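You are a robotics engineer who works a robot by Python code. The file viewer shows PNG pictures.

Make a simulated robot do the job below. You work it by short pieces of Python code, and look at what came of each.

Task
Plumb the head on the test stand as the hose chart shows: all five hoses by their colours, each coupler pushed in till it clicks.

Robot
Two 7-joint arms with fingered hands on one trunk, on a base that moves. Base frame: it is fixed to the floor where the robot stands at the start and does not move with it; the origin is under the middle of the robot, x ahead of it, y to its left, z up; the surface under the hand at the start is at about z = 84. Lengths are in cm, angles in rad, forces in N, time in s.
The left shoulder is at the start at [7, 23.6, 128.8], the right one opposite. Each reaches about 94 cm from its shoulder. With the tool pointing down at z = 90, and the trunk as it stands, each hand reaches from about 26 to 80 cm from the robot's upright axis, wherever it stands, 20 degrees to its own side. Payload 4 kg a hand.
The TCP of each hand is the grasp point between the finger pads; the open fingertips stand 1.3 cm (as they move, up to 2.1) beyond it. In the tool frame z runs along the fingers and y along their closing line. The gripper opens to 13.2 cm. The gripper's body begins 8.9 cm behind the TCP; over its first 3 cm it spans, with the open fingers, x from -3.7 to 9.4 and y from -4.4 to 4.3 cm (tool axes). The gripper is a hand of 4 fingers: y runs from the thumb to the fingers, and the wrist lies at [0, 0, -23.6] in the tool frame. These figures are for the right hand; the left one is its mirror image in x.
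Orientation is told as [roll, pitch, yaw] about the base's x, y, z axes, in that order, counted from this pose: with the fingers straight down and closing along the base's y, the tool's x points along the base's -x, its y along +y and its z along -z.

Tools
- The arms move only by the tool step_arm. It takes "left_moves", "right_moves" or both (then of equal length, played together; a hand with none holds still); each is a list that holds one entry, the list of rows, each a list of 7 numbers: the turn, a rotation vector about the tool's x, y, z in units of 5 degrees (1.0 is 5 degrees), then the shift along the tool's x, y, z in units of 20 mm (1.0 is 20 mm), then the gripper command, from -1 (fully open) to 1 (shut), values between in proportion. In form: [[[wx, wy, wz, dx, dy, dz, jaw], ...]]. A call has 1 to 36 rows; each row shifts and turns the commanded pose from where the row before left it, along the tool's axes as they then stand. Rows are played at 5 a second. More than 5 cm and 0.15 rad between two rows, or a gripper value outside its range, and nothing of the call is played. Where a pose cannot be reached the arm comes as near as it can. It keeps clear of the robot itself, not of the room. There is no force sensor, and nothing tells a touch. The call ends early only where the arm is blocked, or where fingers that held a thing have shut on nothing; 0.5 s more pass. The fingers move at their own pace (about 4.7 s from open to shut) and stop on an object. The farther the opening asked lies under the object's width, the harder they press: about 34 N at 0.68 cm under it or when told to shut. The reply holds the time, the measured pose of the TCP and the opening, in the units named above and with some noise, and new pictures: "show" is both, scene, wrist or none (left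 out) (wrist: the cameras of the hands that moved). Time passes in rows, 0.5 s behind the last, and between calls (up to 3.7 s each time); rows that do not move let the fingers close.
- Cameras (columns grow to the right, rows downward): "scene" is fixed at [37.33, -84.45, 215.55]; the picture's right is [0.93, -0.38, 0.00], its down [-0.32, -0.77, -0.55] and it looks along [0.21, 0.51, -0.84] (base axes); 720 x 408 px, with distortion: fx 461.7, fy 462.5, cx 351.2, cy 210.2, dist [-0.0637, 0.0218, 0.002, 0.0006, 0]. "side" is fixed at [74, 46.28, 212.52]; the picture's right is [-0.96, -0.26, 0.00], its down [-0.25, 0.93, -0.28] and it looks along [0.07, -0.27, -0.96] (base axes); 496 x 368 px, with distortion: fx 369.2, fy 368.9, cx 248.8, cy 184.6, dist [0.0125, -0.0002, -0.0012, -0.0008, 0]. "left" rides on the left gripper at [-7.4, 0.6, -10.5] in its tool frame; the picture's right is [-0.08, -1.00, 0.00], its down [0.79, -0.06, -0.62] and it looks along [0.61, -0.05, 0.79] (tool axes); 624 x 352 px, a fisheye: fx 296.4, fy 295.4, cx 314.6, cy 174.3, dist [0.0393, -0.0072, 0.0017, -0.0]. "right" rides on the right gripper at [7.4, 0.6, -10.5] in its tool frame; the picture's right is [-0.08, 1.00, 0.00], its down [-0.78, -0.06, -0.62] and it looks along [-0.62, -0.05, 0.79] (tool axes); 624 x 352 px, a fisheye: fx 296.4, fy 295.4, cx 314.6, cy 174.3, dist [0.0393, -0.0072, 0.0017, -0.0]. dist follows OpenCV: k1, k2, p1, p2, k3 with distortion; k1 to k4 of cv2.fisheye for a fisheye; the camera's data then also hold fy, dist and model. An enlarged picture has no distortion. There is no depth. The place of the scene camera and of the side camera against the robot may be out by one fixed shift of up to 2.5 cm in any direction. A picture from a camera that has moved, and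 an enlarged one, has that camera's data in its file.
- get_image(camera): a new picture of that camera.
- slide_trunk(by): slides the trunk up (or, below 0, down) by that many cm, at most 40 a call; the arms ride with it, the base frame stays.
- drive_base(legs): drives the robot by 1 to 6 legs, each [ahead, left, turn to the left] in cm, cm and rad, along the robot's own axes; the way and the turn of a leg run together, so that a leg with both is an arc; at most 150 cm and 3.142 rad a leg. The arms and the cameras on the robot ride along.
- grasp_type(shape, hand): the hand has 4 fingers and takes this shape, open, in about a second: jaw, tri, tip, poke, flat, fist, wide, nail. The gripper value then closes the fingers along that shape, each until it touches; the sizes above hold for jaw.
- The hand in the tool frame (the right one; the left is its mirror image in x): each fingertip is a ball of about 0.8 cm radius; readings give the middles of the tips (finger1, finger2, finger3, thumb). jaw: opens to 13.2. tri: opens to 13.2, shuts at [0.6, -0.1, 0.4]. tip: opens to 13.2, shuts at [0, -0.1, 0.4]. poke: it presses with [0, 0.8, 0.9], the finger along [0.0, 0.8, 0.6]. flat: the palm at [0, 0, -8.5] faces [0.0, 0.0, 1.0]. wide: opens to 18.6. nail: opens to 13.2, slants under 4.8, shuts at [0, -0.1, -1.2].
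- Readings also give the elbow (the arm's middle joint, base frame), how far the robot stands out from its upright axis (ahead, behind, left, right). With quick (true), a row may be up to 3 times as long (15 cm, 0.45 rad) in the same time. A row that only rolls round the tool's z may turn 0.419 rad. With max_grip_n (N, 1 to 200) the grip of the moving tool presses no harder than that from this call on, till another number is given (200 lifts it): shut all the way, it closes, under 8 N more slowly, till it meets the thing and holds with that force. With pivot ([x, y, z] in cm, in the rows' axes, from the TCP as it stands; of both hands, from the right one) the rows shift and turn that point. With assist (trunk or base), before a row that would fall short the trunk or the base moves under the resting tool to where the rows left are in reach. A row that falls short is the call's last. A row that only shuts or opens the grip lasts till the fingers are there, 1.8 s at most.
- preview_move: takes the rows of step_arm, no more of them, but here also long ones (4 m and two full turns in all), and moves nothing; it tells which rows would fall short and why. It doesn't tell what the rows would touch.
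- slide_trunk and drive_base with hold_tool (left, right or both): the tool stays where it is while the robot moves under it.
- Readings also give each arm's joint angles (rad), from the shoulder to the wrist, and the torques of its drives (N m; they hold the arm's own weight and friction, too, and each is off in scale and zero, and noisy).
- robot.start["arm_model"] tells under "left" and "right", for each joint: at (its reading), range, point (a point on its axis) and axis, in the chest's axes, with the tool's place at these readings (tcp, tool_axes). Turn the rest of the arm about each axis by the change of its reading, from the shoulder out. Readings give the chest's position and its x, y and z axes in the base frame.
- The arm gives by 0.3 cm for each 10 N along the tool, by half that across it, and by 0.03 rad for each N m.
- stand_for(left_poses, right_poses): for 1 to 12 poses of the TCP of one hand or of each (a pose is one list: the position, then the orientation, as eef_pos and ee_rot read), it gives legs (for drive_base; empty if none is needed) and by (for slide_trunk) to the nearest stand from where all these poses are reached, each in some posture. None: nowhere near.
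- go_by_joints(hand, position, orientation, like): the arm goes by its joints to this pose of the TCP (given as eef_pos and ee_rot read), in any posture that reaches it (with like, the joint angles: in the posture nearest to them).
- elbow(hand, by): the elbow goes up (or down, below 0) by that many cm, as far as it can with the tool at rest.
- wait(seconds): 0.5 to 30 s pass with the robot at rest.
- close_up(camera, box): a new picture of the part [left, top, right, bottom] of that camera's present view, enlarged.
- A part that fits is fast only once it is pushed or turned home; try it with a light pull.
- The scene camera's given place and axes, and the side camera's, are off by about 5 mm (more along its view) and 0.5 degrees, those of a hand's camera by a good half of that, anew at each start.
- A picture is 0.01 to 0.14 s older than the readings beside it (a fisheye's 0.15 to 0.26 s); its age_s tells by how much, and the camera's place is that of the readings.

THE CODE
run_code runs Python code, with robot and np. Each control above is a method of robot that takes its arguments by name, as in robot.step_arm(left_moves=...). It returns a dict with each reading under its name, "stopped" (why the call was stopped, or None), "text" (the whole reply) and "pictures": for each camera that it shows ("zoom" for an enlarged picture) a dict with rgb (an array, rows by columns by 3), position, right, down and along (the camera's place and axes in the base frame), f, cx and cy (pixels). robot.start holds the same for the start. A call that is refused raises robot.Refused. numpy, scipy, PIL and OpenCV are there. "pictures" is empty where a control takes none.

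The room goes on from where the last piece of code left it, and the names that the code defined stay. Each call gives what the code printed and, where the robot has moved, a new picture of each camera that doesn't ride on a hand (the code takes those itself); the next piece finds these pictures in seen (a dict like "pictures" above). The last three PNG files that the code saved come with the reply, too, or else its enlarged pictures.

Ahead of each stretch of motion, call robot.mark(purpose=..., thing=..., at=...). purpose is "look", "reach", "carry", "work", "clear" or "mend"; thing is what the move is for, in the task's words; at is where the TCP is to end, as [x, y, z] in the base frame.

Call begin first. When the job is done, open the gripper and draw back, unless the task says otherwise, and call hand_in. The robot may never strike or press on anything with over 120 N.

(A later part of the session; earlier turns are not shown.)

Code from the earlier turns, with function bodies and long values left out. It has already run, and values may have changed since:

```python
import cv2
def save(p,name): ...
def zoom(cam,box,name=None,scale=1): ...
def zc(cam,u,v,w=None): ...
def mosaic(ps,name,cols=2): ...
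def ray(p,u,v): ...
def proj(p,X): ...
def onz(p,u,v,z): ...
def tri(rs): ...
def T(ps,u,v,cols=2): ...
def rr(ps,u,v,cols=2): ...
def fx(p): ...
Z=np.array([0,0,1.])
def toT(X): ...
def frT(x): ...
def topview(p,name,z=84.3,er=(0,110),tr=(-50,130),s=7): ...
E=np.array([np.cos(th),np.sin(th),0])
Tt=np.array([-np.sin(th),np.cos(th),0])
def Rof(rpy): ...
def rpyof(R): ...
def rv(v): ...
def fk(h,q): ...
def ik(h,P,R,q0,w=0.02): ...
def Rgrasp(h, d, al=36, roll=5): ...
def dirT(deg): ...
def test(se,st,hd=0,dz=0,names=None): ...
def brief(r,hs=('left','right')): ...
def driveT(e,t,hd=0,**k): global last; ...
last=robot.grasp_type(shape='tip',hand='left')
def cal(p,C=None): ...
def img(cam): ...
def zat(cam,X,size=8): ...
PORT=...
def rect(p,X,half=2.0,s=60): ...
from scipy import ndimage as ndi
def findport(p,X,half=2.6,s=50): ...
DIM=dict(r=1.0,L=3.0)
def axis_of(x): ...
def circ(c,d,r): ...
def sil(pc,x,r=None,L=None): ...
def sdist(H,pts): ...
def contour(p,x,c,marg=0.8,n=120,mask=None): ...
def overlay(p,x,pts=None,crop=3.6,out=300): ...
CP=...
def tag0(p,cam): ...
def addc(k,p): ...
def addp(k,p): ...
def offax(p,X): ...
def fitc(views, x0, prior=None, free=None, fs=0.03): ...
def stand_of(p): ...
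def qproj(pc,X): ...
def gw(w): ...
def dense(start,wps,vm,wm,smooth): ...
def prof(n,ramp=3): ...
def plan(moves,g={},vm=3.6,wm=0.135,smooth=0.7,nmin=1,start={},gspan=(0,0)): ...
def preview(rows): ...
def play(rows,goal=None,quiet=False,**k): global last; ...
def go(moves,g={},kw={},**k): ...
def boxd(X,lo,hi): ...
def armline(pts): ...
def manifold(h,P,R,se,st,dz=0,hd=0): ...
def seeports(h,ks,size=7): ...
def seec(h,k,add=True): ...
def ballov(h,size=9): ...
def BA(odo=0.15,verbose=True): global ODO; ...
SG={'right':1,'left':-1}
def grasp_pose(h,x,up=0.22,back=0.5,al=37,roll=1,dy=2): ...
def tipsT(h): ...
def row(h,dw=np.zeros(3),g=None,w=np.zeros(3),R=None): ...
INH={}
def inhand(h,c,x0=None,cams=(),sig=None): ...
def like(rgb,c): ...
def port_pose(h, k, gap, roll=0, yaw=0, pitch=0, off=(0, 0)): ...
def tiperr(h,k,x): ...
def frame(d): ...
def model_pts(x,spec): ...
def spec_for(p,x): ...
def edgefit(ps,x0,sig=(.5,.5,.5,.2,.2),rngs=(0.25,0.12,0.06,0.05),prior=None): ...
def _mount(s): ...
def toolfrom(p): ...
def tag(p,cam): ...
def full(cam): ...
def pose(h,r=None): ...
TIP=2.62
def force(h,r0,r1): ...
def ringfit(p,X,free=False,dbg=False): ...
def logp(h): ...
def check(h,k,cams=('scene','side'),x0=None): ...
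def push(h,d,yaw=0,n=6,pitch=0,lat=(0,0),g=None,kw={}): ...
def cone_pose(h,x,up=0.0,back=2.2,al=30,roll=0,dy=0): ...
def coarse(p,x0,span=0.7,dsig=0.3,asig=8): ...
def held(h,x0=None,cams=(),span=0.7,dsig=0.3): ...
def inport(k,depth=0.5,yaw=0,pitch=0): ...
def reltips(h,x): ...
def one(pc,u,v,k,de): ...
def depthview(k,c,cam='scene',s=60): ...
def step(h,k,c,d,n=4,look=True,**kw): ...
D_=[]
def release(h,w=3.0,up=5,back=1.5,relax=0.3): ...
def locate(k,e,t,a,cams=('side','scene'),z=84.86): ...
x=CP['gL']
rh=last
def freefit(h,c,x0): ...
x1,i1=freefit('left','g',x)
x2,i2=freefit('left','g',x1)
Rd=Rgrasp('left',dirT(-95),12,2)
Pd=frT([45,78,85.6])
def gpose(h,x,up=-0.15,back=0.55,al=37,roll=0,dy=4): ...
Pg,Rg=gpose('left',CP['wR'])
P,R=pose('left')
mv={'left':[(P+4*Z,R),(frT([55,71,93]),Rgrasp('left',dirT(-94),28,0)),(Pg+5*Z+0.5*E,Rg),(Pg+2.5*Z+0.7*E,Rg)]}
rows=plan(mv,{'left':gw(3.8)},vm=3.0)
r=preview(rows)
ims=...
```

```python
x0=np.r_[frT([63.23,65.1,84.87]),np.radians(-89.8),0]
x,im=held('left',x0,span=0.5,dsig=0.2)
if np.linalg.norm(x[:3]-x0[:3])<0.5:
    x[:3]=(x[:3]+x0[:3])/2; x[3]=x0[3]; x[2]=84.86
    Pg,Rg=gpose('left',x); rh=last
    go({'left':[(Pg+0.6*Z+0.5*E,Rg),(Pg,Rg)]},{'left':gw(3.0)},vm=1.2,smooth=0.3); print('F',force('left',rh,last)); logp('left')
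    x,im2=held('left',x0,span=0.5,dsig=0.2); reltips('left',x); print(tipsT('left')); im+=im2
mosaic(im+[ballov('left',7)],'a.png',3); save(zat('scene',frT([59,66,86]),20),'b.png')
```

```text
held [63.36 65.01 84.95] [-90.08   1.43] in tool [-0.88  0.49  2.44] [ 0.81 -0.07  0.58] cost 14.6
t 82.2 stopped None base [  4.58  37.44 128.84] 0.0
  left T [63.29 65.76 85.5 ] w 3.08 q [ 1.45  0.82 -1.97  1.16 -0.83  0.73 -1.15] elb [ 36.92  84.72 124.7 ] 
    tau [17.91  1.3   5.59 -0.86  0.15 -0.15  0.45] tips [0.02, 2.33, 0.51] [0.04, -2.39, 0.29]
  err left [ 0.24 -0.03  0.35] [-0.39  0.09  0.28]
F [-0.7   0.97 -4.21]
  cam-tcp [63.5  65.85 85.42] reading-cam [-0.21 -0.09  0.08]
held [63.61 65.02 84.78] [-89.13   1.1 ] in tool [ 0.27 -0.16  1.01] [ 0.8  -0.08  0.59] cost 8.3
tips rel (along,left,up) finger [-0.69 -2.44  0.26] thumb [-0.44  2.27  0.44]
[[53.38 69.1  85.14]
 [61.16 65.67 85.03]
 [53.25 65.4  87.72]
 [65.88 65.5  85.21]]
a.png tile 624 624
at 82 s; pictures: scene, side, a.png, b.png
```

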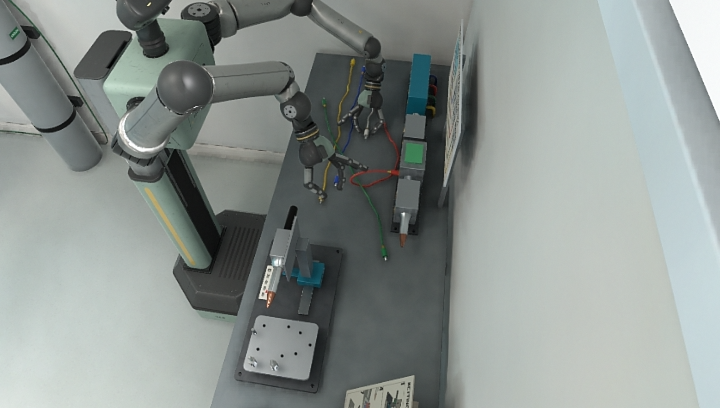

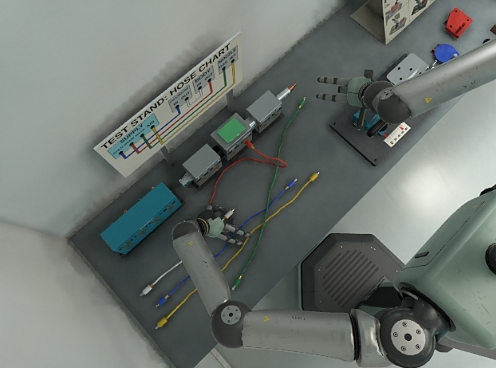

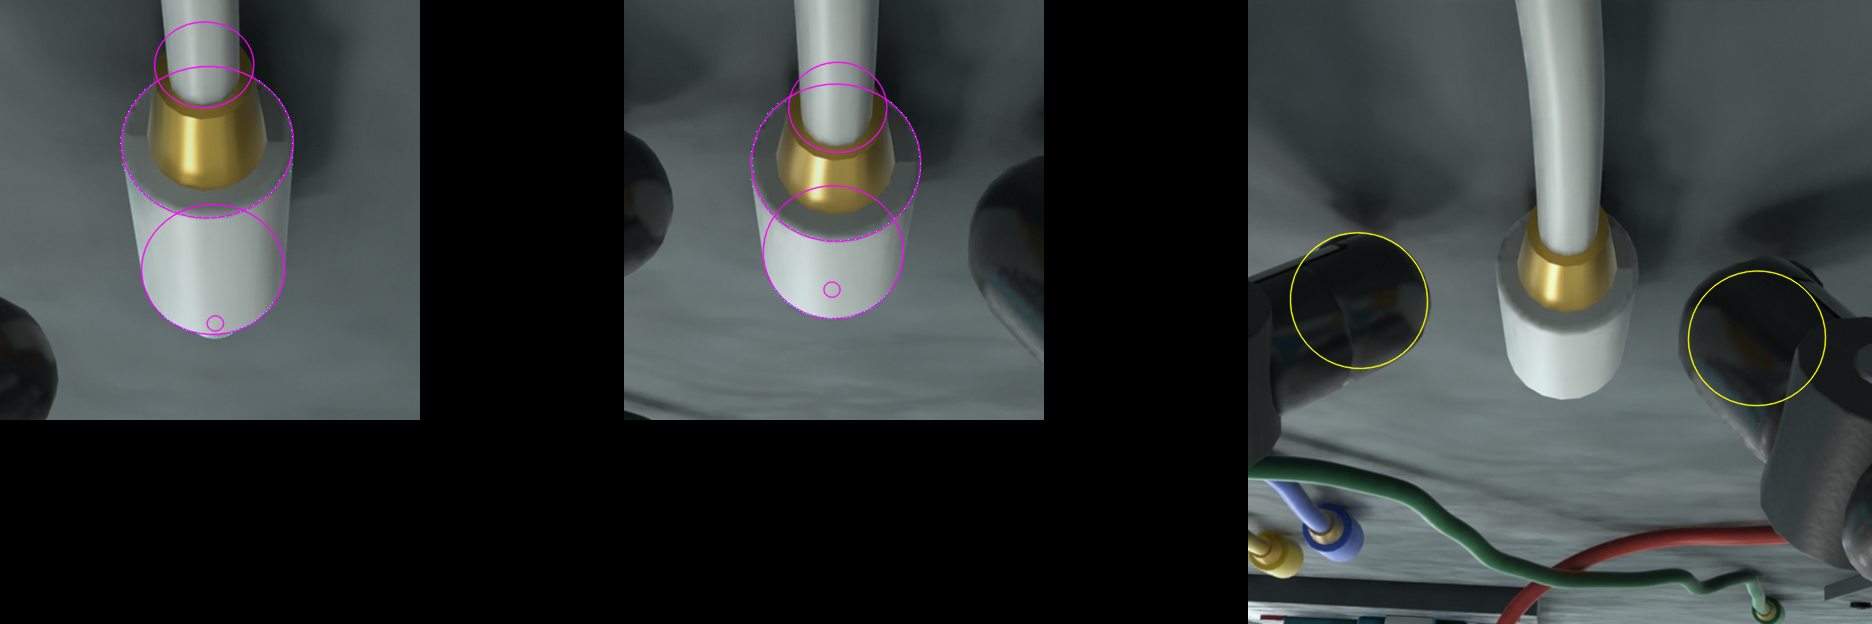

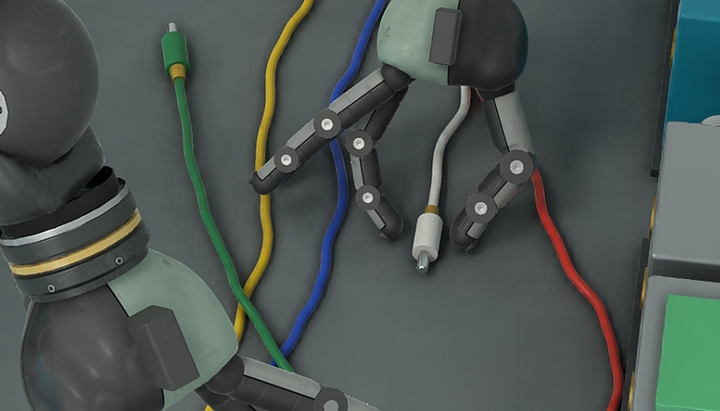

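```python
play({'left':[row('left',-0.15*Z,g=gw(2.2)),row('left',g=1),row('left',g=1)]}); print('F',force('left',rh,last))
x,im=held('left',x,span=0.5,dsig=0.2); reltips('left',x); print(last['left_fingertips'])
robot.mark(purpose='carry',thing='white hose coupler to BODY IN',at=(PORT['BIN']-2.3*E).tolist())
P,R=pose('left'); Pp,Rp=port_pose('left','BIN',3.2,roll=22)
mv={'left':[(P+frT([0,-0.5,5]),R),(frT([66,57,95]),Rgrasp('left',dirT(-45),37,15)),(Pp+frT([-1.5,1,1.5]),Rp),(Pp,Rp)]}
rows=plan(mv,vm=2.5); r=preview(rows); print(toT(Pp+np.array(last['left_fingertips'])@Rp.T))
mosaic(im+[ballov('left',7)],'a.png',2)
```

```text
t 83.7 stopped None base [  4.58  37.44 128.84] 0.0
  left T [63.14 65.81 85.41] w 2.1 q [ 1.46  0.81 -1.98  1.15 -0.84  0.73 -1.15] elb [ 36.92  84.4  124.65] 
    tau [16.91 -0.39  4.59 -1.16  0.47 -0.4   0.21] tips [0.0, 0.86, -0.03] [-0.01, -1.6, 0.09]
F [ 0.94 -0.99 -8.11]
held [63.51 65.21 84.74] [-91.32   0.94] in tool [ 0.17 -0.32  0.84] [ 0.8  -0.04  0.59] cost 19.0
tips rel (along,left,up) finger [-0.7  -1.15  0.62] thumb [-0.54  1.3   0.48]
[[-2.3, 9.51, -0.61], [0.0, 0.86, -0.03], [2.3, 8.62, 0.15], [-0.01, -1.6, 0.09]]
17 rows: every row is in reach
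left fingertips at the last pose, as now bent (base frame): [[79.2, -0.5, 93.5], [85.7, 5.3, 91.1], [83.5, -1.3, 95.2], [86.9, 7.1, 90.2]]
[[68.25 40.55 93.91]
 [70.76 48.82 91.54]
 [72.43 42.03 95.6 ]
 [70.92 51.06 90.52]]
a.png tile 624 624
at 84 s; pictures: scene, side, a.png
```

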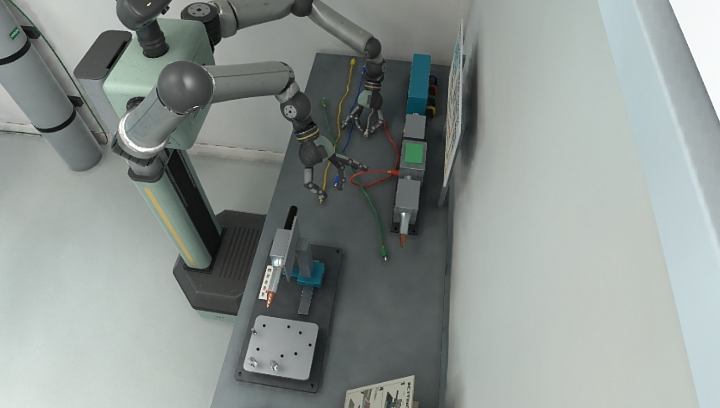

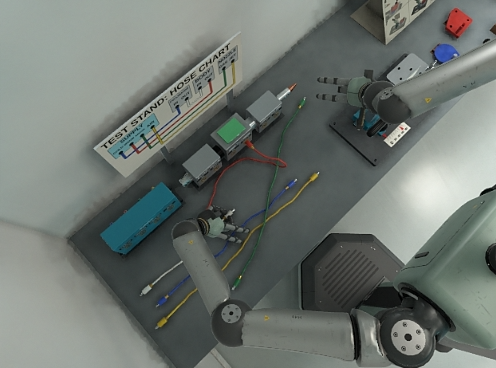

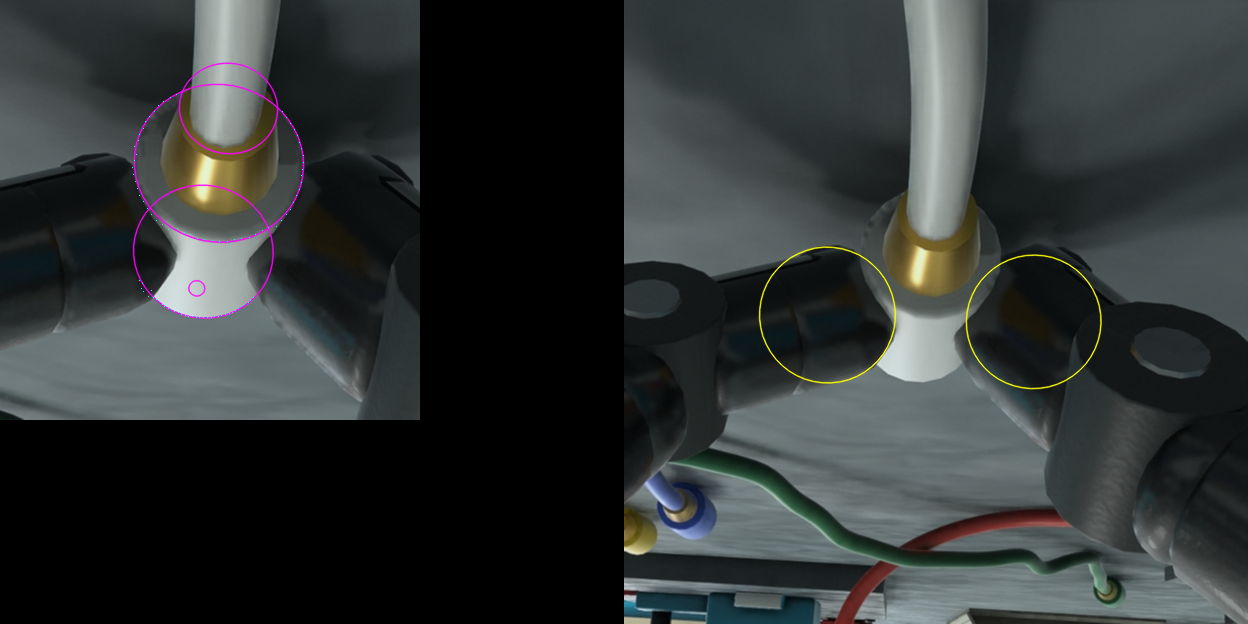

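```python
go({'left':[(P+frT([0,0,1.5]),R)]},vm=1.0,kw=dict(max_grip_n=14))
x,im=held('left',span=0.6,dsig=0.2); t_=reltips('left',x)
if (t_[1,2]+t_[3,2])/2<0.65:
    Pp,Rp=port_pose('left','BIN',2.0,roll=20)
    go({'left':[(P+frT([0,-1,6]),R),(frT([66,57,95]),Rgrasp('left',dirT(-45),37,15)),(Pp+frT([-2,0.8,1.2]),Rp),(Pp,Rp)]},vm=2.5)
    x,OFF,e,im2=check('left','BIN'); reltips('left',x); im+=im2
mosaic(im,'a.png',2); save(img('left'),'b.png')
```

```text
t 85.1 stopped None base [  4.58  37.44 128.75] 0.0
  left T [63.24 65.66 86.5 ] w 1.11 q [ 1.48  0.84 -1.97  1.19 -0.85  0.72 -1.14] elb [ 36.61  84.88 125.48] 
    tau [20.18  0.87  7.21 -0.68  0.49  0.32  0.4 ] tips [0.02, 0.44, 0.13] [-0.02, -0.95, 0.12]
  err left [ 0.1  -0.08 -0.3 ] [-0.03 -0.45  0.05]
held [63.58 65.11 85.5 ] [-93.33  11.63] in tool [-0.09 -0.29  1.21] [ 0.9  -0.    0.43] cost 53.5
tips rel (along,left,up) finger [-0.37 -0.73  1.02] thumb [-0.41  0.66  1.01]
a.png tile 420 420
at 86 s; pictures: scene, side, a.png, b.png
```

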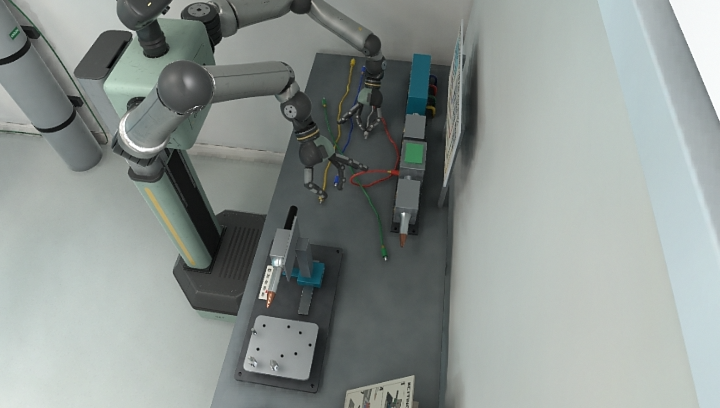

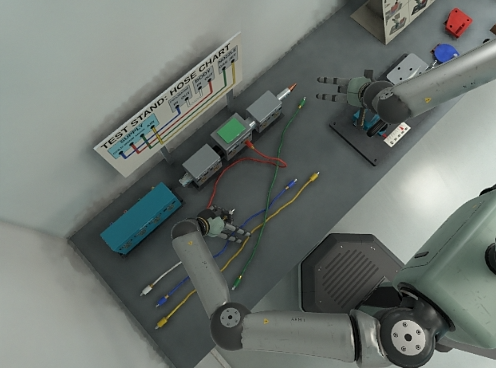

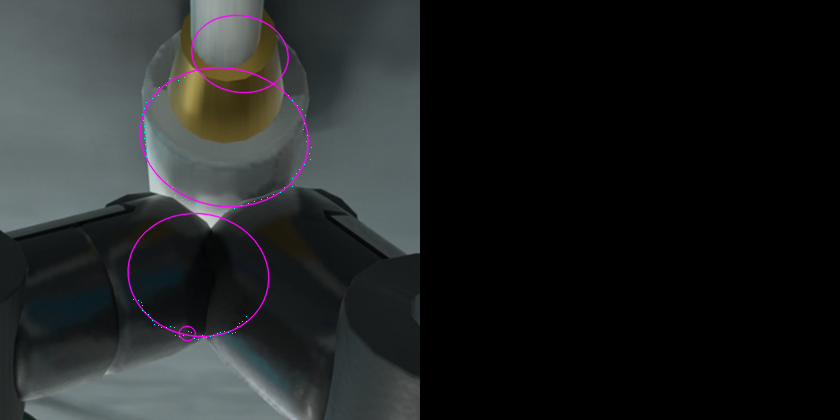

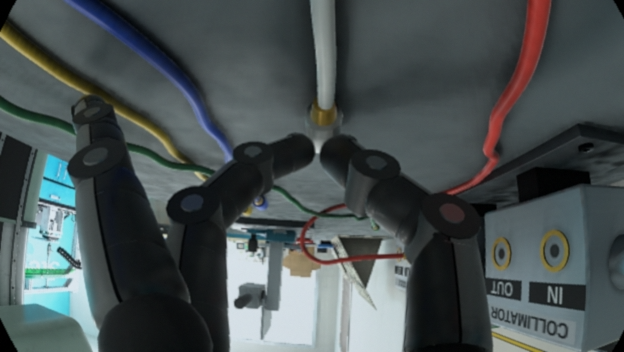

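```python
def gpose(h,x,up=-0.08,back=0.8,al=17,roll=0,dy=4):
    d=dirT(np.degrees(x[3])); R=Rgrasp(h,dirT(np.degrees(x[3])+dy*SG[h]),al,roll); return x[:3]-back*d+up*Z-R@np.array([0,-0.05,0.45]),R
x=np.r_[frT([63.2,65.15,84.86]),np.radians(-91),0]
Pg,Rg=gpose('left',x); P,R=pose('left')
robot.mark(purpose='mend',thing='white hose coupler',at=Pg.tolist())
go({'left':[(Pg+1.6*Z,Rg)]},{'left':gw(3.0)},wm=0.09); rh=last
x,im=held('left',x,span=0.7,dsig=0.2); reltips('left',x)
ims=locate('wR',63.2,65.1,-91,('scene',))
mosaic(im+ims,'a.png',2)
```

```text
t 87.7 stopped None base [  4.58  37.44 128.75] 0.0
  left T [62.97 66.07 86.83] w 2.94 q [ 1.61  0.79 -2.02  1.38 -1.    0.34 -1.01] elb [ 38.02  83.97 128.24] 
    tau [20.68 -1.13  7.48 -1.39  0.27  0.14  0.43] tips [-0.03, 2.29, 0.47] [0.01, -2.41, 0.41]
  err left [-0.01 -0.09 -0.07] [ 0.35 -0.33  0.07]
held [63.72 65.08 84.83] [-89.01   0.91] in tool [ 0.28 -0.62  2.08] [ 0.96 -0.1   0.27] cost 14.5
tips rel (along,left,up) finger [-1.03 -2.82  1.46] thumb [-0.52  1.85  1.54]
wR [63.47 65.14 84.86] [-89.34   0.55] 37.0
a.png tile 420 420
at 88 s; pictures: scene, side, a.png
```

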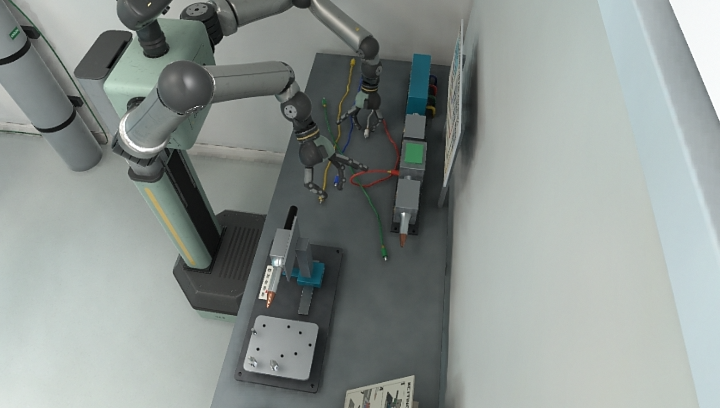

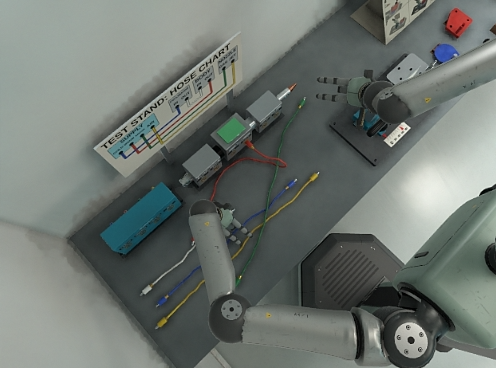

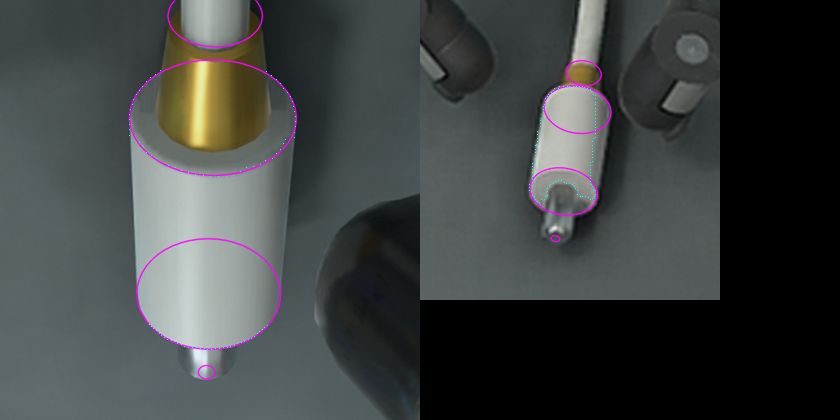

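```python
x[4]=0; Pg,Rg=gpose('left',x,roll=-1,up=-0.05)
go({'left':[(Pg,Rg)]},{'left':gw(2.3)},vm=1.0); print('F',force('left',rh,last))
x,im=held('left',x,span=0.5,dsig=0.2); reltips('left',x)
play({'left':[row('left',g=1),row('left',g=1)]},max_grip_n=14); print('F',force('left',rh,last))
x,im2=held('left',x,span=0.5,dsig=0.2); t_=reltips('left',x); print(last['left_fingertips'])
mosaic(im+im2+[ballov('left',7)],'a.png',3)
```

```text
t 89.1 stopped None base [  4.58  37.44 128.74] 0.0
  left T [63.48 66.03 85.47] w 2.29 q [ 1.57  0.78 -2.01  1.36 -0.96  0.34 -1.  ] elb [ 38.08  83.65 127.54] 
    tau [18.55 -0.28  6.53 -0.55  0.36 -0.09  0.42] tips [-0.06, 1.76, 0.48] [-0.01, -2.01, 0.27]
  err left [-0.24  0.06  0.34] [-0.22  0.23 -0.05]
F [ 0.29 -0.25 -3.97]
held [63.44 65.1  84.95] [-89.07   1.46] in tool [ 0.74 -0.07  0.87] [ 0.96 -0.07  0.27] cost 11.8
tips rel (along,left,up) finger [-1.01 -1.77  0.13] thumb [-0.75  1.99  0.39]
t 90.8 stopped None base [  4.58  37.44 128.73] 0.0
  left T [63.61 66.01 85.47] w 1.16 q [ 1.57  0.78 -2.01  1.36 -0.96  0.34 -1.  ] elb [ 38.08  83.65 127.54] 
    tau [17.78 -0.61  5.59 -0.88 -0.32  0.2   0.39] tips [0.04, 1.18, 0.56] [-0.02, -1.44, 0.33]
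F [-1.75  0.19 -3.94]
held [63.76 65.04 84.81] [-89.57   1.64] in tool [ 0.7  -0.13  0.91] [ 0.96 -0.06  0.27] cost 21.8
tips rel (along,left,up) finger [-0.81 -1.26  0.14] thumb [-0.77  1.36  0.38]
[[-2.3, 8.67, -0.11], [0.04, 1.18, 0.56], [2.31, 8.71, -0.09], [-0.02, -1.44, 0.33]]
a.png tile 624 624
at 91 s; pictures: scene, side, a.png
```

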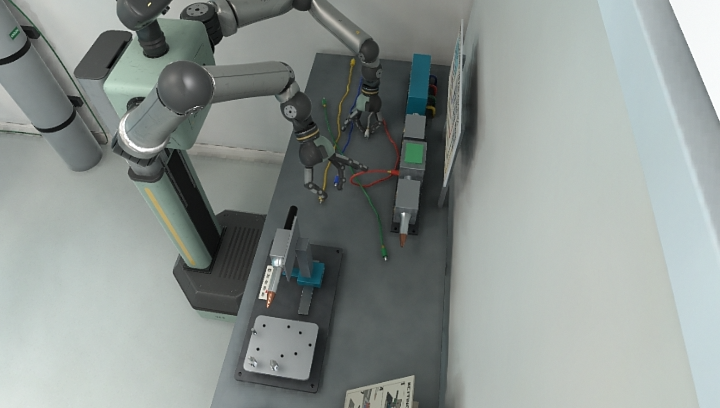

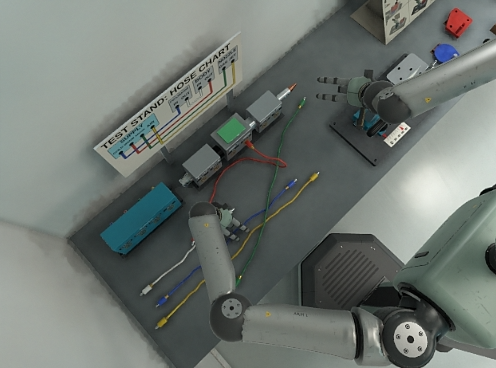

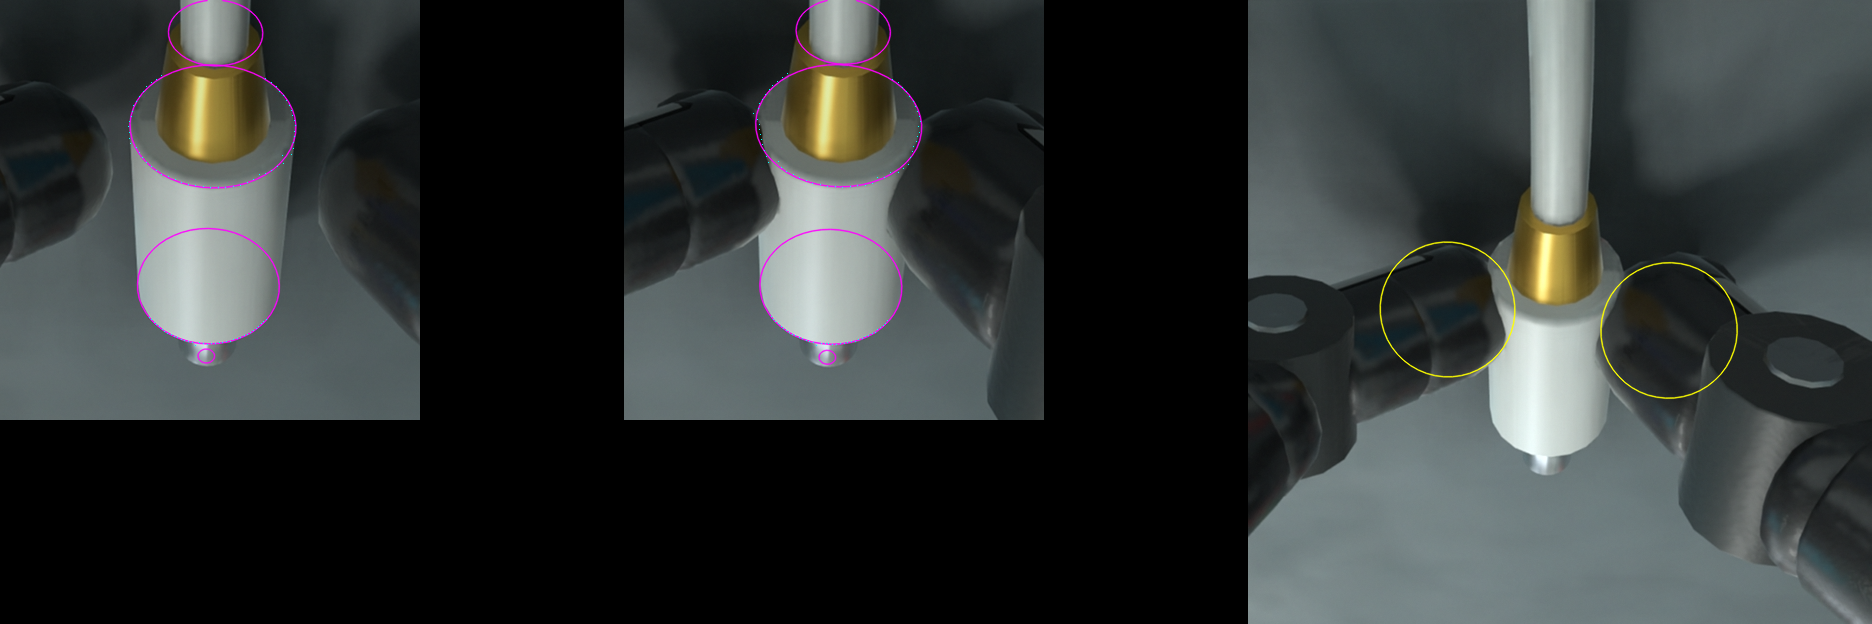

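```python
robot.mark(purpose='carry',thing='white hose coupler to BODY IN',at=(PORT['BIN']-2.3*E).tolist())
P,R=pose('left'); Pp,Rp=port_pose('left','BIN',1.3,roll=20,yaw=2)
mv={'left':[(P+frT([0,-0.5,5]),R),(frT([67,57,95]),Rgrasp('left',dirT(-45),17,15)),(Pp+frT([-2,0.6,1.0]),Rp),(Pp,Rp)]}
rows=plan(mv,vm=2.5); r=preview(rows)
if 'every row is in reach' in r['text']:
    play(rows,{'left':(Pp,Rp)})
    x,OFF,e,im=check('left','BIN'); reltips('left',x); print(last['left_fingertips'],tipsT('left'))
    mosaic(im,'a.png',3); save(img('left'),'b.png')
```

```text
17 rows: every row is in reach
left fingertips at the last pose, as now bent (base frame): [[80.9, 0.2, 93.3], [87.0, 4.5, 90.8], [84.7, -2.0, 94.5], [88.5, 6.6, 90.1]]
t 95.1 stopped None base [  4.58  37.44 128.79] 0.0
  left T [72.34 50.04 90.98] w 1.02 q [ 1.42  0.59 -1.61  1.35 -0.98 -0.    0.68] elb [ 41.71  78.01 124.14] 
    tau [22.48  0.3   9.07  0.43  1.1   0.17  0.37] tips [-0.03, 1.26, 0.43] [-0.05, -1.5, 0.33]
  err left [-0.13  0.25 -0.42] [ 0.27  0.42 -0.34]
held [73.19 49.97 90.1 ] [-3.56  0.36] in tool [ 0.67 -0.08  0.92] [ 0.96 -0.03  0.27] cost 10.7
ring off [ 0.16 -0.17] TIP-PORT [-1.47 -0.04 -0.25] idle front -2.59
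  cam-tcp [72.31 50.22 90.79] reading-cam [ 0.03 -0.18  0.19]
tips rel (along,left,up) finger [-0.85 -1.14  0.72] thumb [-0.8   1.49 -0.13]
[[-2.27, 7.83, 0.4], [-0.03, 1.26, 0.43], [2.29, 7.69, 0.36], [-0.05, -1.5, 0.33]] [[69.49 42.75 92.47]
 [72.27 48.89 90.82]
 [73.88 42.89 93.67]
 [72.49 51.51 89.97]]
a.png tile 420 420
at 95 s; pictures: scene, side, a.png, b.png
```

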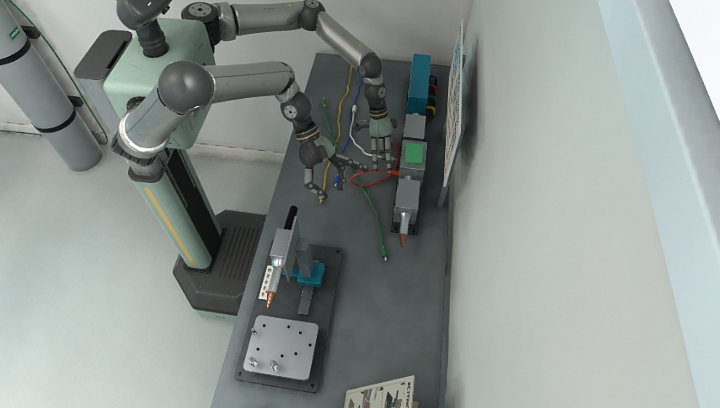

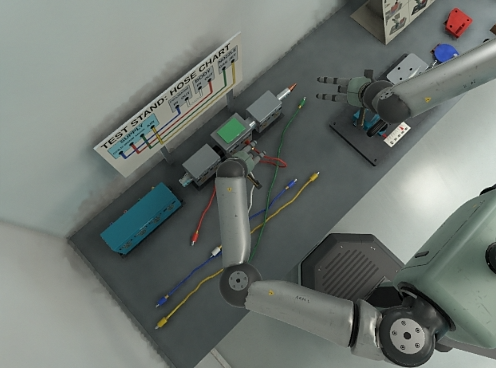

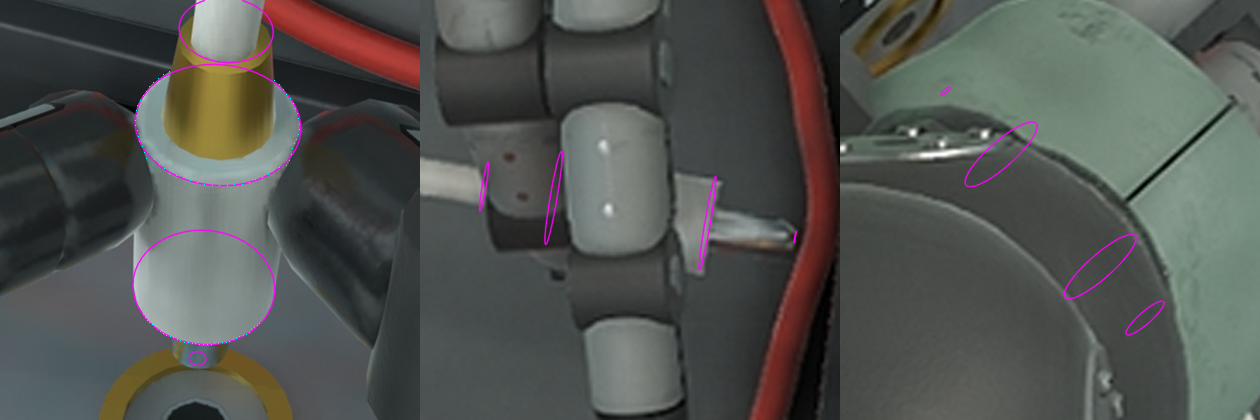

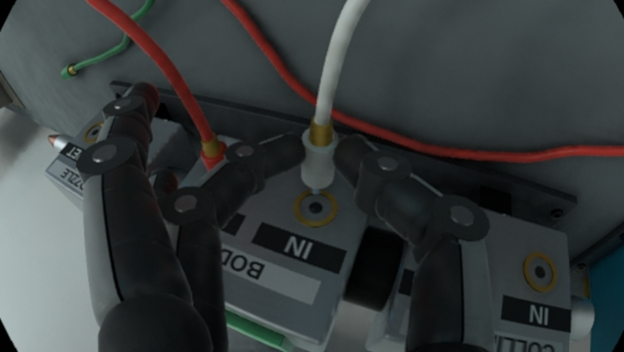

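```python
robot.mark(purpose='work',thing='white hose coupler into BODY IN',at=port_pose('left','BIN',-1.25,roll=20,yaw=3)[0].tolist())
go({'left':[port_pose('left','BIN',0.1,roll=20,yaw=3,pitch=1,off=OFF)]},vm=0.7); r0=last
x,OFF,e,im=check('left','BIN',cams=('scene',))
mosaic(im+[depthview('BIN','w')],'a.png',3)
```

```text
t 96.6 stopped None base [  4.58  37.44 128.79] 0.0
  left T [73.6  50.07 91.14] w 1.02 q [ 1.42  0.57 -1.61  1.31 -0.96 -0.01  0.67] elb [ 42.21  77.64 124.38] 
    tau [23.02 -0.22  9.    0.36  1.13  0.17  0.37] tips [-0.03, 1.26, 0.43] [-0.05, -1.5, 0.33]
  err left [-0.08 -0.11 -0.03] [ 0.04 -0.23  0.31]
held [74.48 49.88 90.31] [-2.59  1.22] in tool [ 0.66 -0.09  0.91] [ 0.96 -0.03  0.27] cost 11.1
ring off [ 0.04 -0.13] TIP-PORT [-0.18  0.03 -0.04] idle front -1.23
  cam-tcp [73.59 50.11 90.97] reading-cam [ 0.01 -0.04  0.17]
scene sleeve front -2.77 rear -1.92
a.png tile 420 420
at 97 s; pictures: scene, side, a.png
```

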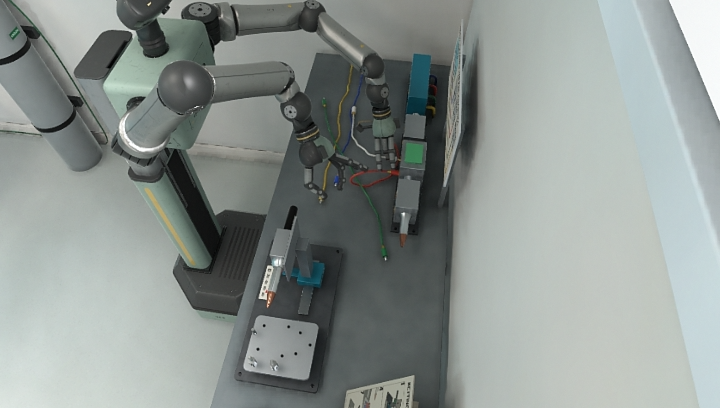

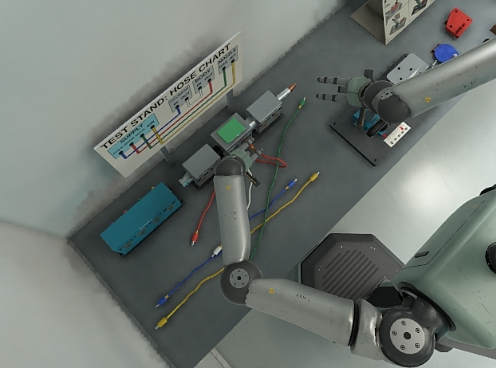

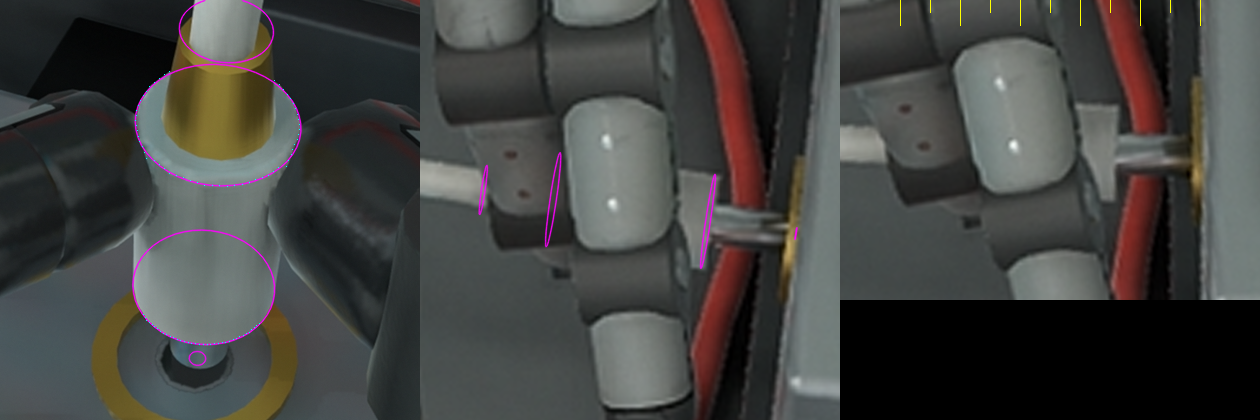

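```python
def offs(h):
    ct,dt=INH[h]; t=np.array(last[h+'_fingertips']); m=(t[1]+t[3])/2-ct; u=np.cross(dt,[0,1,0]); u*=-np.sign(u[2])/np.linalg.norm(u); print('pinch along',round(m@dt,2),'above',round(m@u,2)); return m@dt,m@u
def step(h,k,c,d,n=4,cam='scene',kw={},**k2):
    push(h,d,n=n,g=1,kw=dict(quiet=True,**kw),**k2); F=force(h,r0,last); print('F',F,'w',last[h+'_width'],last['stopped'])
    x,OFF,e,im=check(h,k,cams=()); D_.extend([im[0],depthview(k,c,cam)]); return offs(h)[1],F,e
D_=[]; offs('left')
u_,F,e=step('left','BIN','w',1.15,n=5,yaw=1,lat=(0,0.03),kw=dict(max_grip_n=20))
if u_<0.36 and e[0]>0.4: u_,F,e=step('left','BIN','w',0.5,n=3)
mosaic(D_,'a.png',2)
```

```text
pinch along -0.82 above 0.32
  err left [-0.03 -0.18  0.21] [-0.11  0.21 -0.26]
F [ 1.16  0.52 -1.58] w 0.64 None
held [75.06 50.1  90.8 ] [ 0.02 20.94] in tool [ 0.22 -0.29  0.41] [ 1.    0.03 -0.08] cost 50.9
ring off [-0.1  -0.05] TIP-PORT [0.23 0.51 1.25] idle front -0.63
  cam-tcp [74.71 49.98 91.21] reading-cam [-0.09 -0.02  0.03]
scene sleeve front -1.95 rear -2.68
pinch along -0.2 above 0.22
a.png tile 420 420
at 98 s; pictures: scene, side, a.png
```

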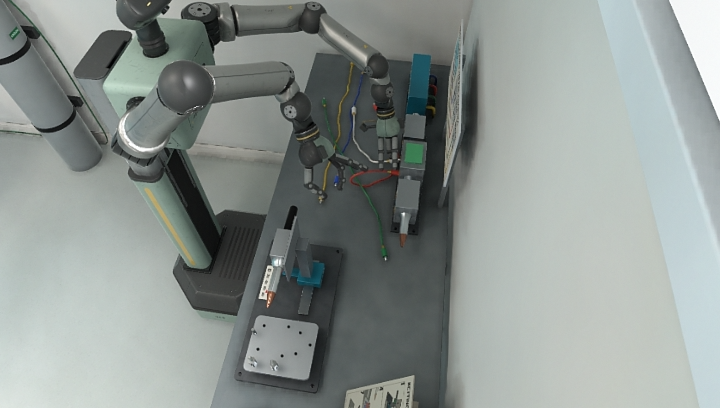

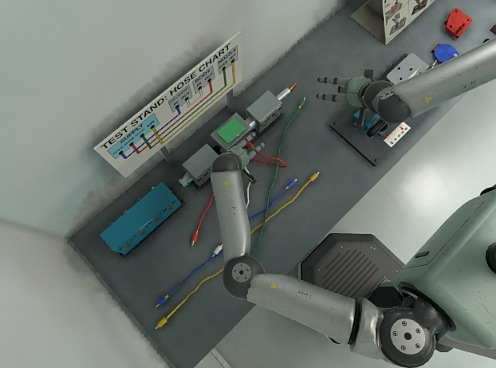

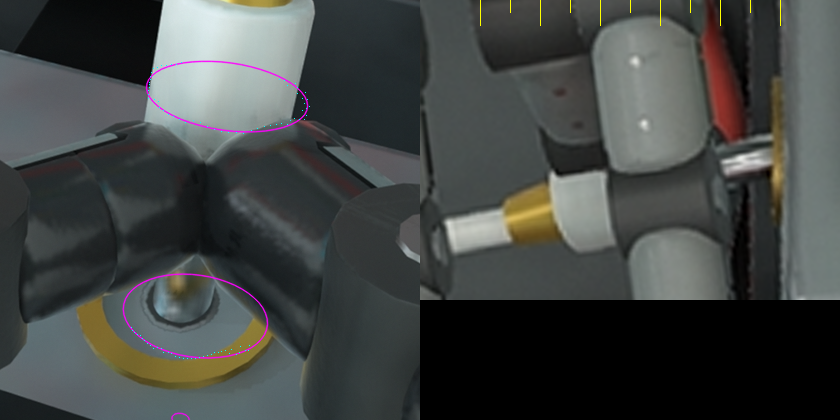

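```python
robot.mark(purpose='mend',thing='white hose coupler',at=(PORT['BIN']-3*E-0.6*Z).tolist())
g=gw(2.8); play({'left':[row('left',0.03*Z,g=g),row('left',0.02*Z,g=g),row('left',g=g)]})
x0=inport('BIN',0.25,3,18); p=zat('left',x0[:3],9)
mosaic([p['rgb'],overlay(p,x0,out=620),depthview('BIN','w'),img('left')],'a.png',2)
```

```text
t 99.8 stopped None base [  4.58  37.44 128.93] 0.0
  left T [74.63 49.92 91.22] w 2.67 q [ 1.43  0.53 -1.62  1.23 -0.97  0.04  0.63] elb [ 42.83  76.3  123.99] 
    tau [23.54 -0.06  8.75  0.5   1.01  0.13  0.39] tips [0.0, 2.17, 0.55] [0.0, -2.26, 0.44]
scene sleeve front -2.1 rear -1.92
a.png tile 624 624
at 100 s; pictures: scene, side, a.png
```

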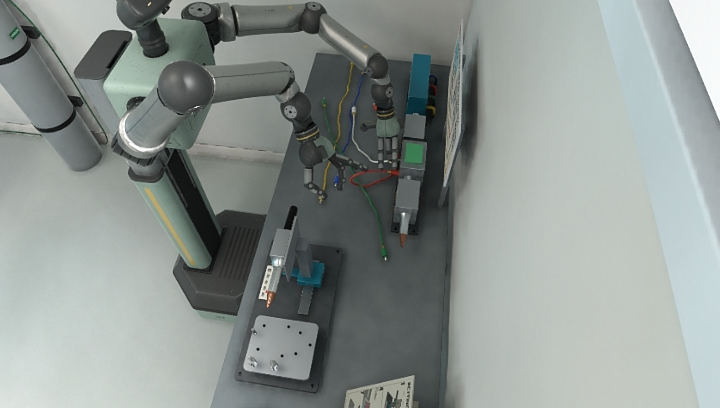

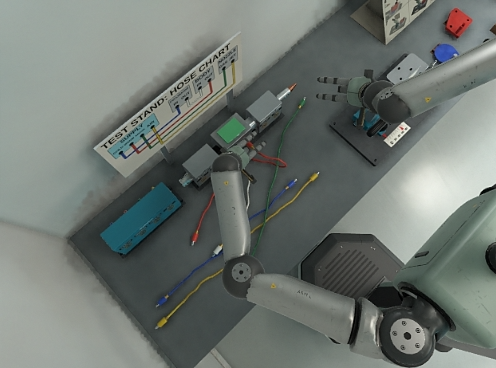

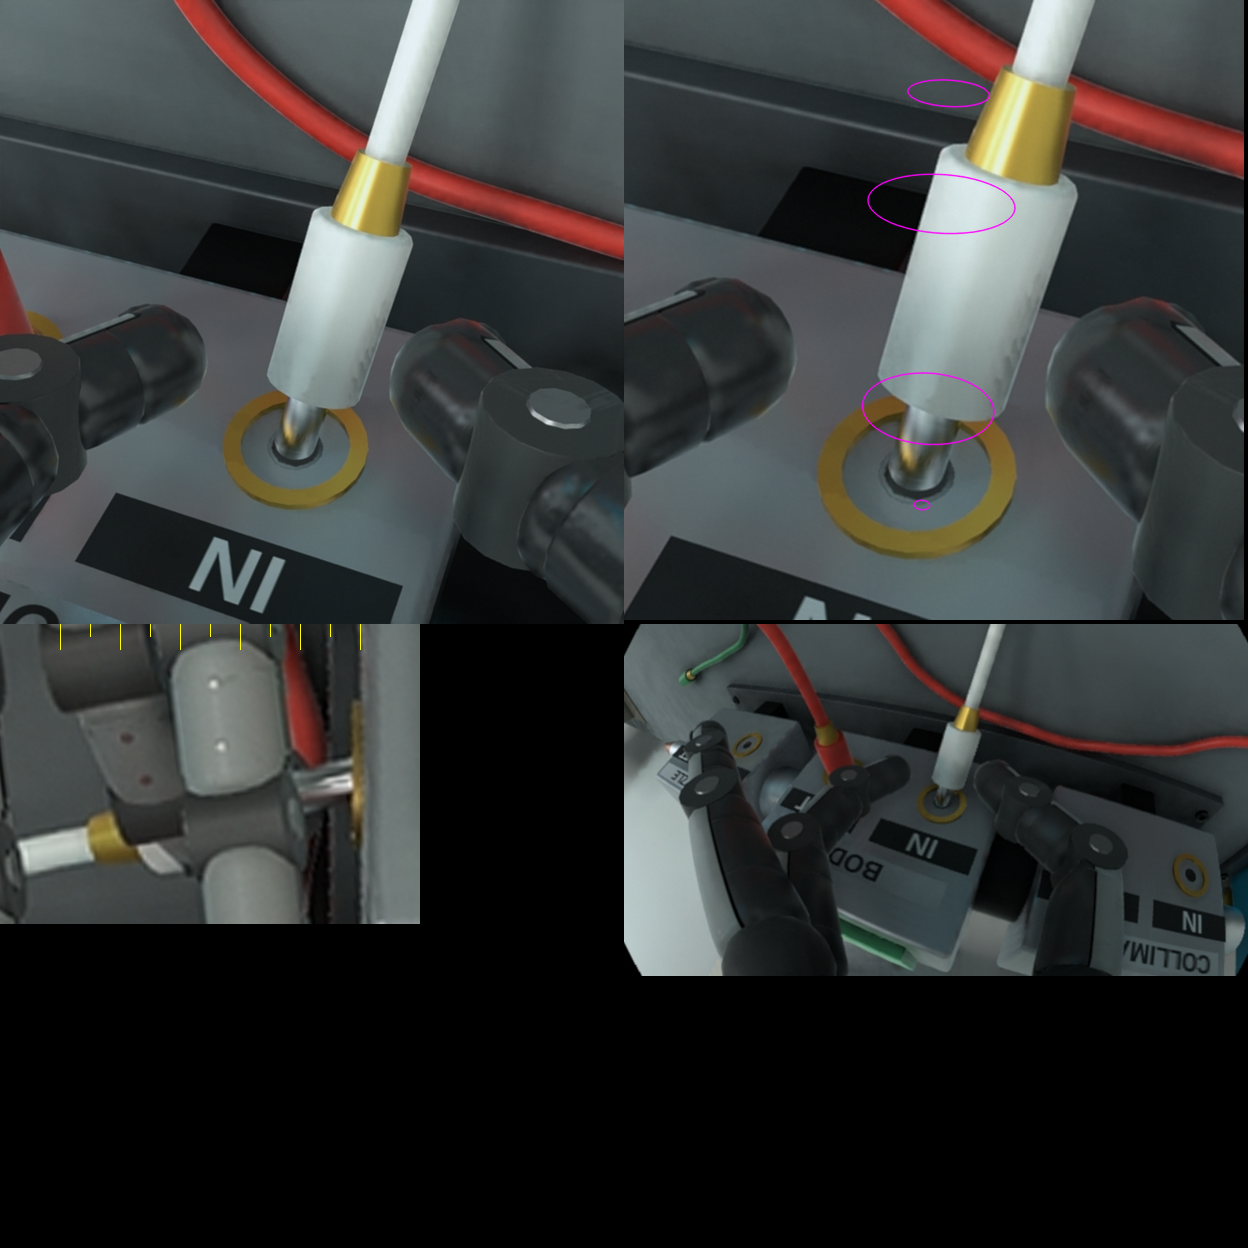

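```python
x,OFF,e,im=check('left','BIN',x0=inport('BIN',0.2,-5,25),cams=('scene',))
mosaic(im,'a.png',2)
Pq,Rq=cone_pose('left',x,up=-0.25,back=0.7,al=20,roll=32,dy=4)
print(toT(Pq+np.array([[-2.3,10.2,-1.1],[-2.3,7.8,0.4],[-2.3,7,-1.8],[2.3,10.2,-1.1],[-9.4,0,-8.9]])@Rq.T)); print(tipsT('left'))
```

```text
held [74.94 49.97 89.1 ] [ 2.79 46.04] in tool [-0.35 -0.76  1.91] [ 0.87  0.14 -0.48] cost 44.8
ring off [-0.1  -0.07] TIP-PORT [-0.52  0.47  0.51] idle front -0.88
  cam-tcp [74.71 49.94 91.17] reading-cam [-0.08 -0.02  0.05]
a.png tile 420 420
[[68.13 41.72 90.56]
 [70.29 42.96 89.22]
 [68.85 44.77 89.6 ]
 [70.19 42.51 94.6 ]
 [62.79 53.08 82.97]]
[[71.2  40.9  94.95]
 [74.63 47.71 91.42]
 [75.6  40.75 96.27]
 [75.05 51.89 90.01]]
at 100 s; pictures: a.png
```

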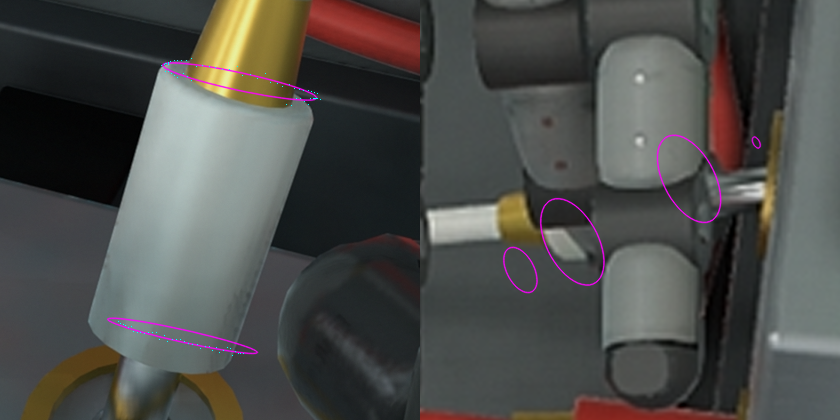

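```python
def portfit(h,k,cams=('scene',),drange=(0.0,0.75),yr=25,pr=(-15,40)):
    p=zat(h,PORT[k]-2*E-0.4*Z,7.5); pc=cal(p); o=ringfit(p,PORT[k]); o=np.zeros(3) if o is None else o
    f=p['rgb'].astype(np.float32); ch=np.stack([f[...,0]-f[...,1],f[...,2]-f[...,1],f.mean(2)*0.8],2); L=DIM['L']; r=DIM['r']
    def X_(y):
        x=np.r_[0,0,0,np.radians(y[0]),np.radians(y[1])]; x[:3]=PORT[k]+o+0.15*E+(y[2]-0.15-TIP)*axis_of(x)+y[3]*Tt+y[4]*Z; return x
    A_=np.stack([pc['right'],pc['down'],pc['along']],1)
    def pj(X): c=(X-pc['position'])@A_; return pc['f']*c[:,:2]/c[:,2:]+[pc['cx'],pc['cy']]
    def score(y,gx,gy):
        x=X_(y); d=axis_of(x); l,u=frame(d); v=pc['position']-x[:3]; p0=np.arctan2(v@u,v@l); hw=np.arccos(min(r/np.hypot(v@u,v@l),1))
        sp=np.array([(-L/2,r,p0+a,0) for a in np.linspace(-1.4,1.4,15)]+[(L/2,r,p0+a,0) for a in np.linspace(-1.3,1.3,15)]+[(a,r,p0+s*hw,1) for s in(1,-1) for a in np.linspace(-1.2,1.2,12)]+[(-1.4,0.56,p0+a,0) for a in np.linspace(-1.2,1.2,8)])
        s2=sp.copy(); s2[:,2]+=0.01*(sp[:,3]==0); s2[:,0]+=0.01*(sp[:,3]==1); q=pj(model_pts(x,sp)); t=pj(model_pts(x,s2))-q; t/=np.linalg.norm(t,axis=1)[:,None]
        q=q.astype(np.float32)[None]; ax=cv2.remap(gx,q[...,0],q[...,1],cv2.INTER_LINEAR)[0]; ay=cv2.remap(gy,q[...,0],q[...,1],cv2.INTER_LINEAR)[0]
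        gn=np.linalg.norm(ax*t[:,1:2]-ay*t[:,0:1],axis=1); gt=np.linalg.norm(ax*t[:,0:1]+ay*t[:,1:2],axis=1)
        return np.sqrt(np.maximum(gn-1.5*gt,0)).mean()
    G=lambda s:(ndi.gaussian_filter(ch,(s,s,0),order=(0,1,0)),ndi.gaussian_filter(ch,(s,s,0),order=(1,0,0)))
    g1=G(5); g2=G(1.8)
    C_=sorted([(-score((a,b,c,0,0),*g1),a,b,c) for a in np.arange(-yr,yr+1,2.5) for b in np.arange(pr[0],pr[1]+1,2.5) for c in np.arange(drange[0],drange[1]+.01,0.15)])[:6]
    from scipy.optimize import minimize
    best=min([minimize(lambda y:-score(y,*g2)+8*(y[3]**2+y[4]**2),np.r_[c[1:],0,0],method='Nelder-Mead',options=dict(initial_simplex=np.r_[c[1:],0,0]+np.vstack([np.zeros(5),np.diag([1,1,.07,.03,.03])]),maxfev=250)) for c in C_],key=lambda s:s.fun)
    x=X_(best.x); P,R=pose(h); INH[h]=(R.T@(x[:3]-P),R.T@axis_of(x)); print('portfit yaw,pitch,depth,dt,dz',best.x,'score',round(-best.fun,2),'ring',toT(o)[1:])
    return x,tuple(toT(o)[1:]),best.x,[overlay(p,x,crop=2.8,out=420)]+[overlay(zat(cm,x[:3]),x,out=420) for cm in cams]
x,OFF,y_,im=portfit('left','BIN')
mosaic(im,'a.png',2)
Pq,Rq=cone_pose('left',x,up=-0.25,back=0.7,al=20,roll=32,dy=4)
print(toT(Pq+np.array([[-2.3,10.2,-1.1],[-2.3,7.8,0.4],[-2.3,7,-1.8],[2.3,10.2,-1.1],[-9.4,0,-8.9]])@Rq.T))
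```

```text
portfit yaw,pitch,depth,dt,dz [-7.62 27.2   0.03 -0.04  0.05] score 2.34 ring [-0.1  -0.07]
a.png tile 420 420
[[67.71 42.79 92.77]
 [69.52 43.73 90.81]
 [68.63 45.73 91.65]
 [71.05 42.96 95.93]
 [62.4  55.37 87.39]]
at 100 s; pictures: a.png
```

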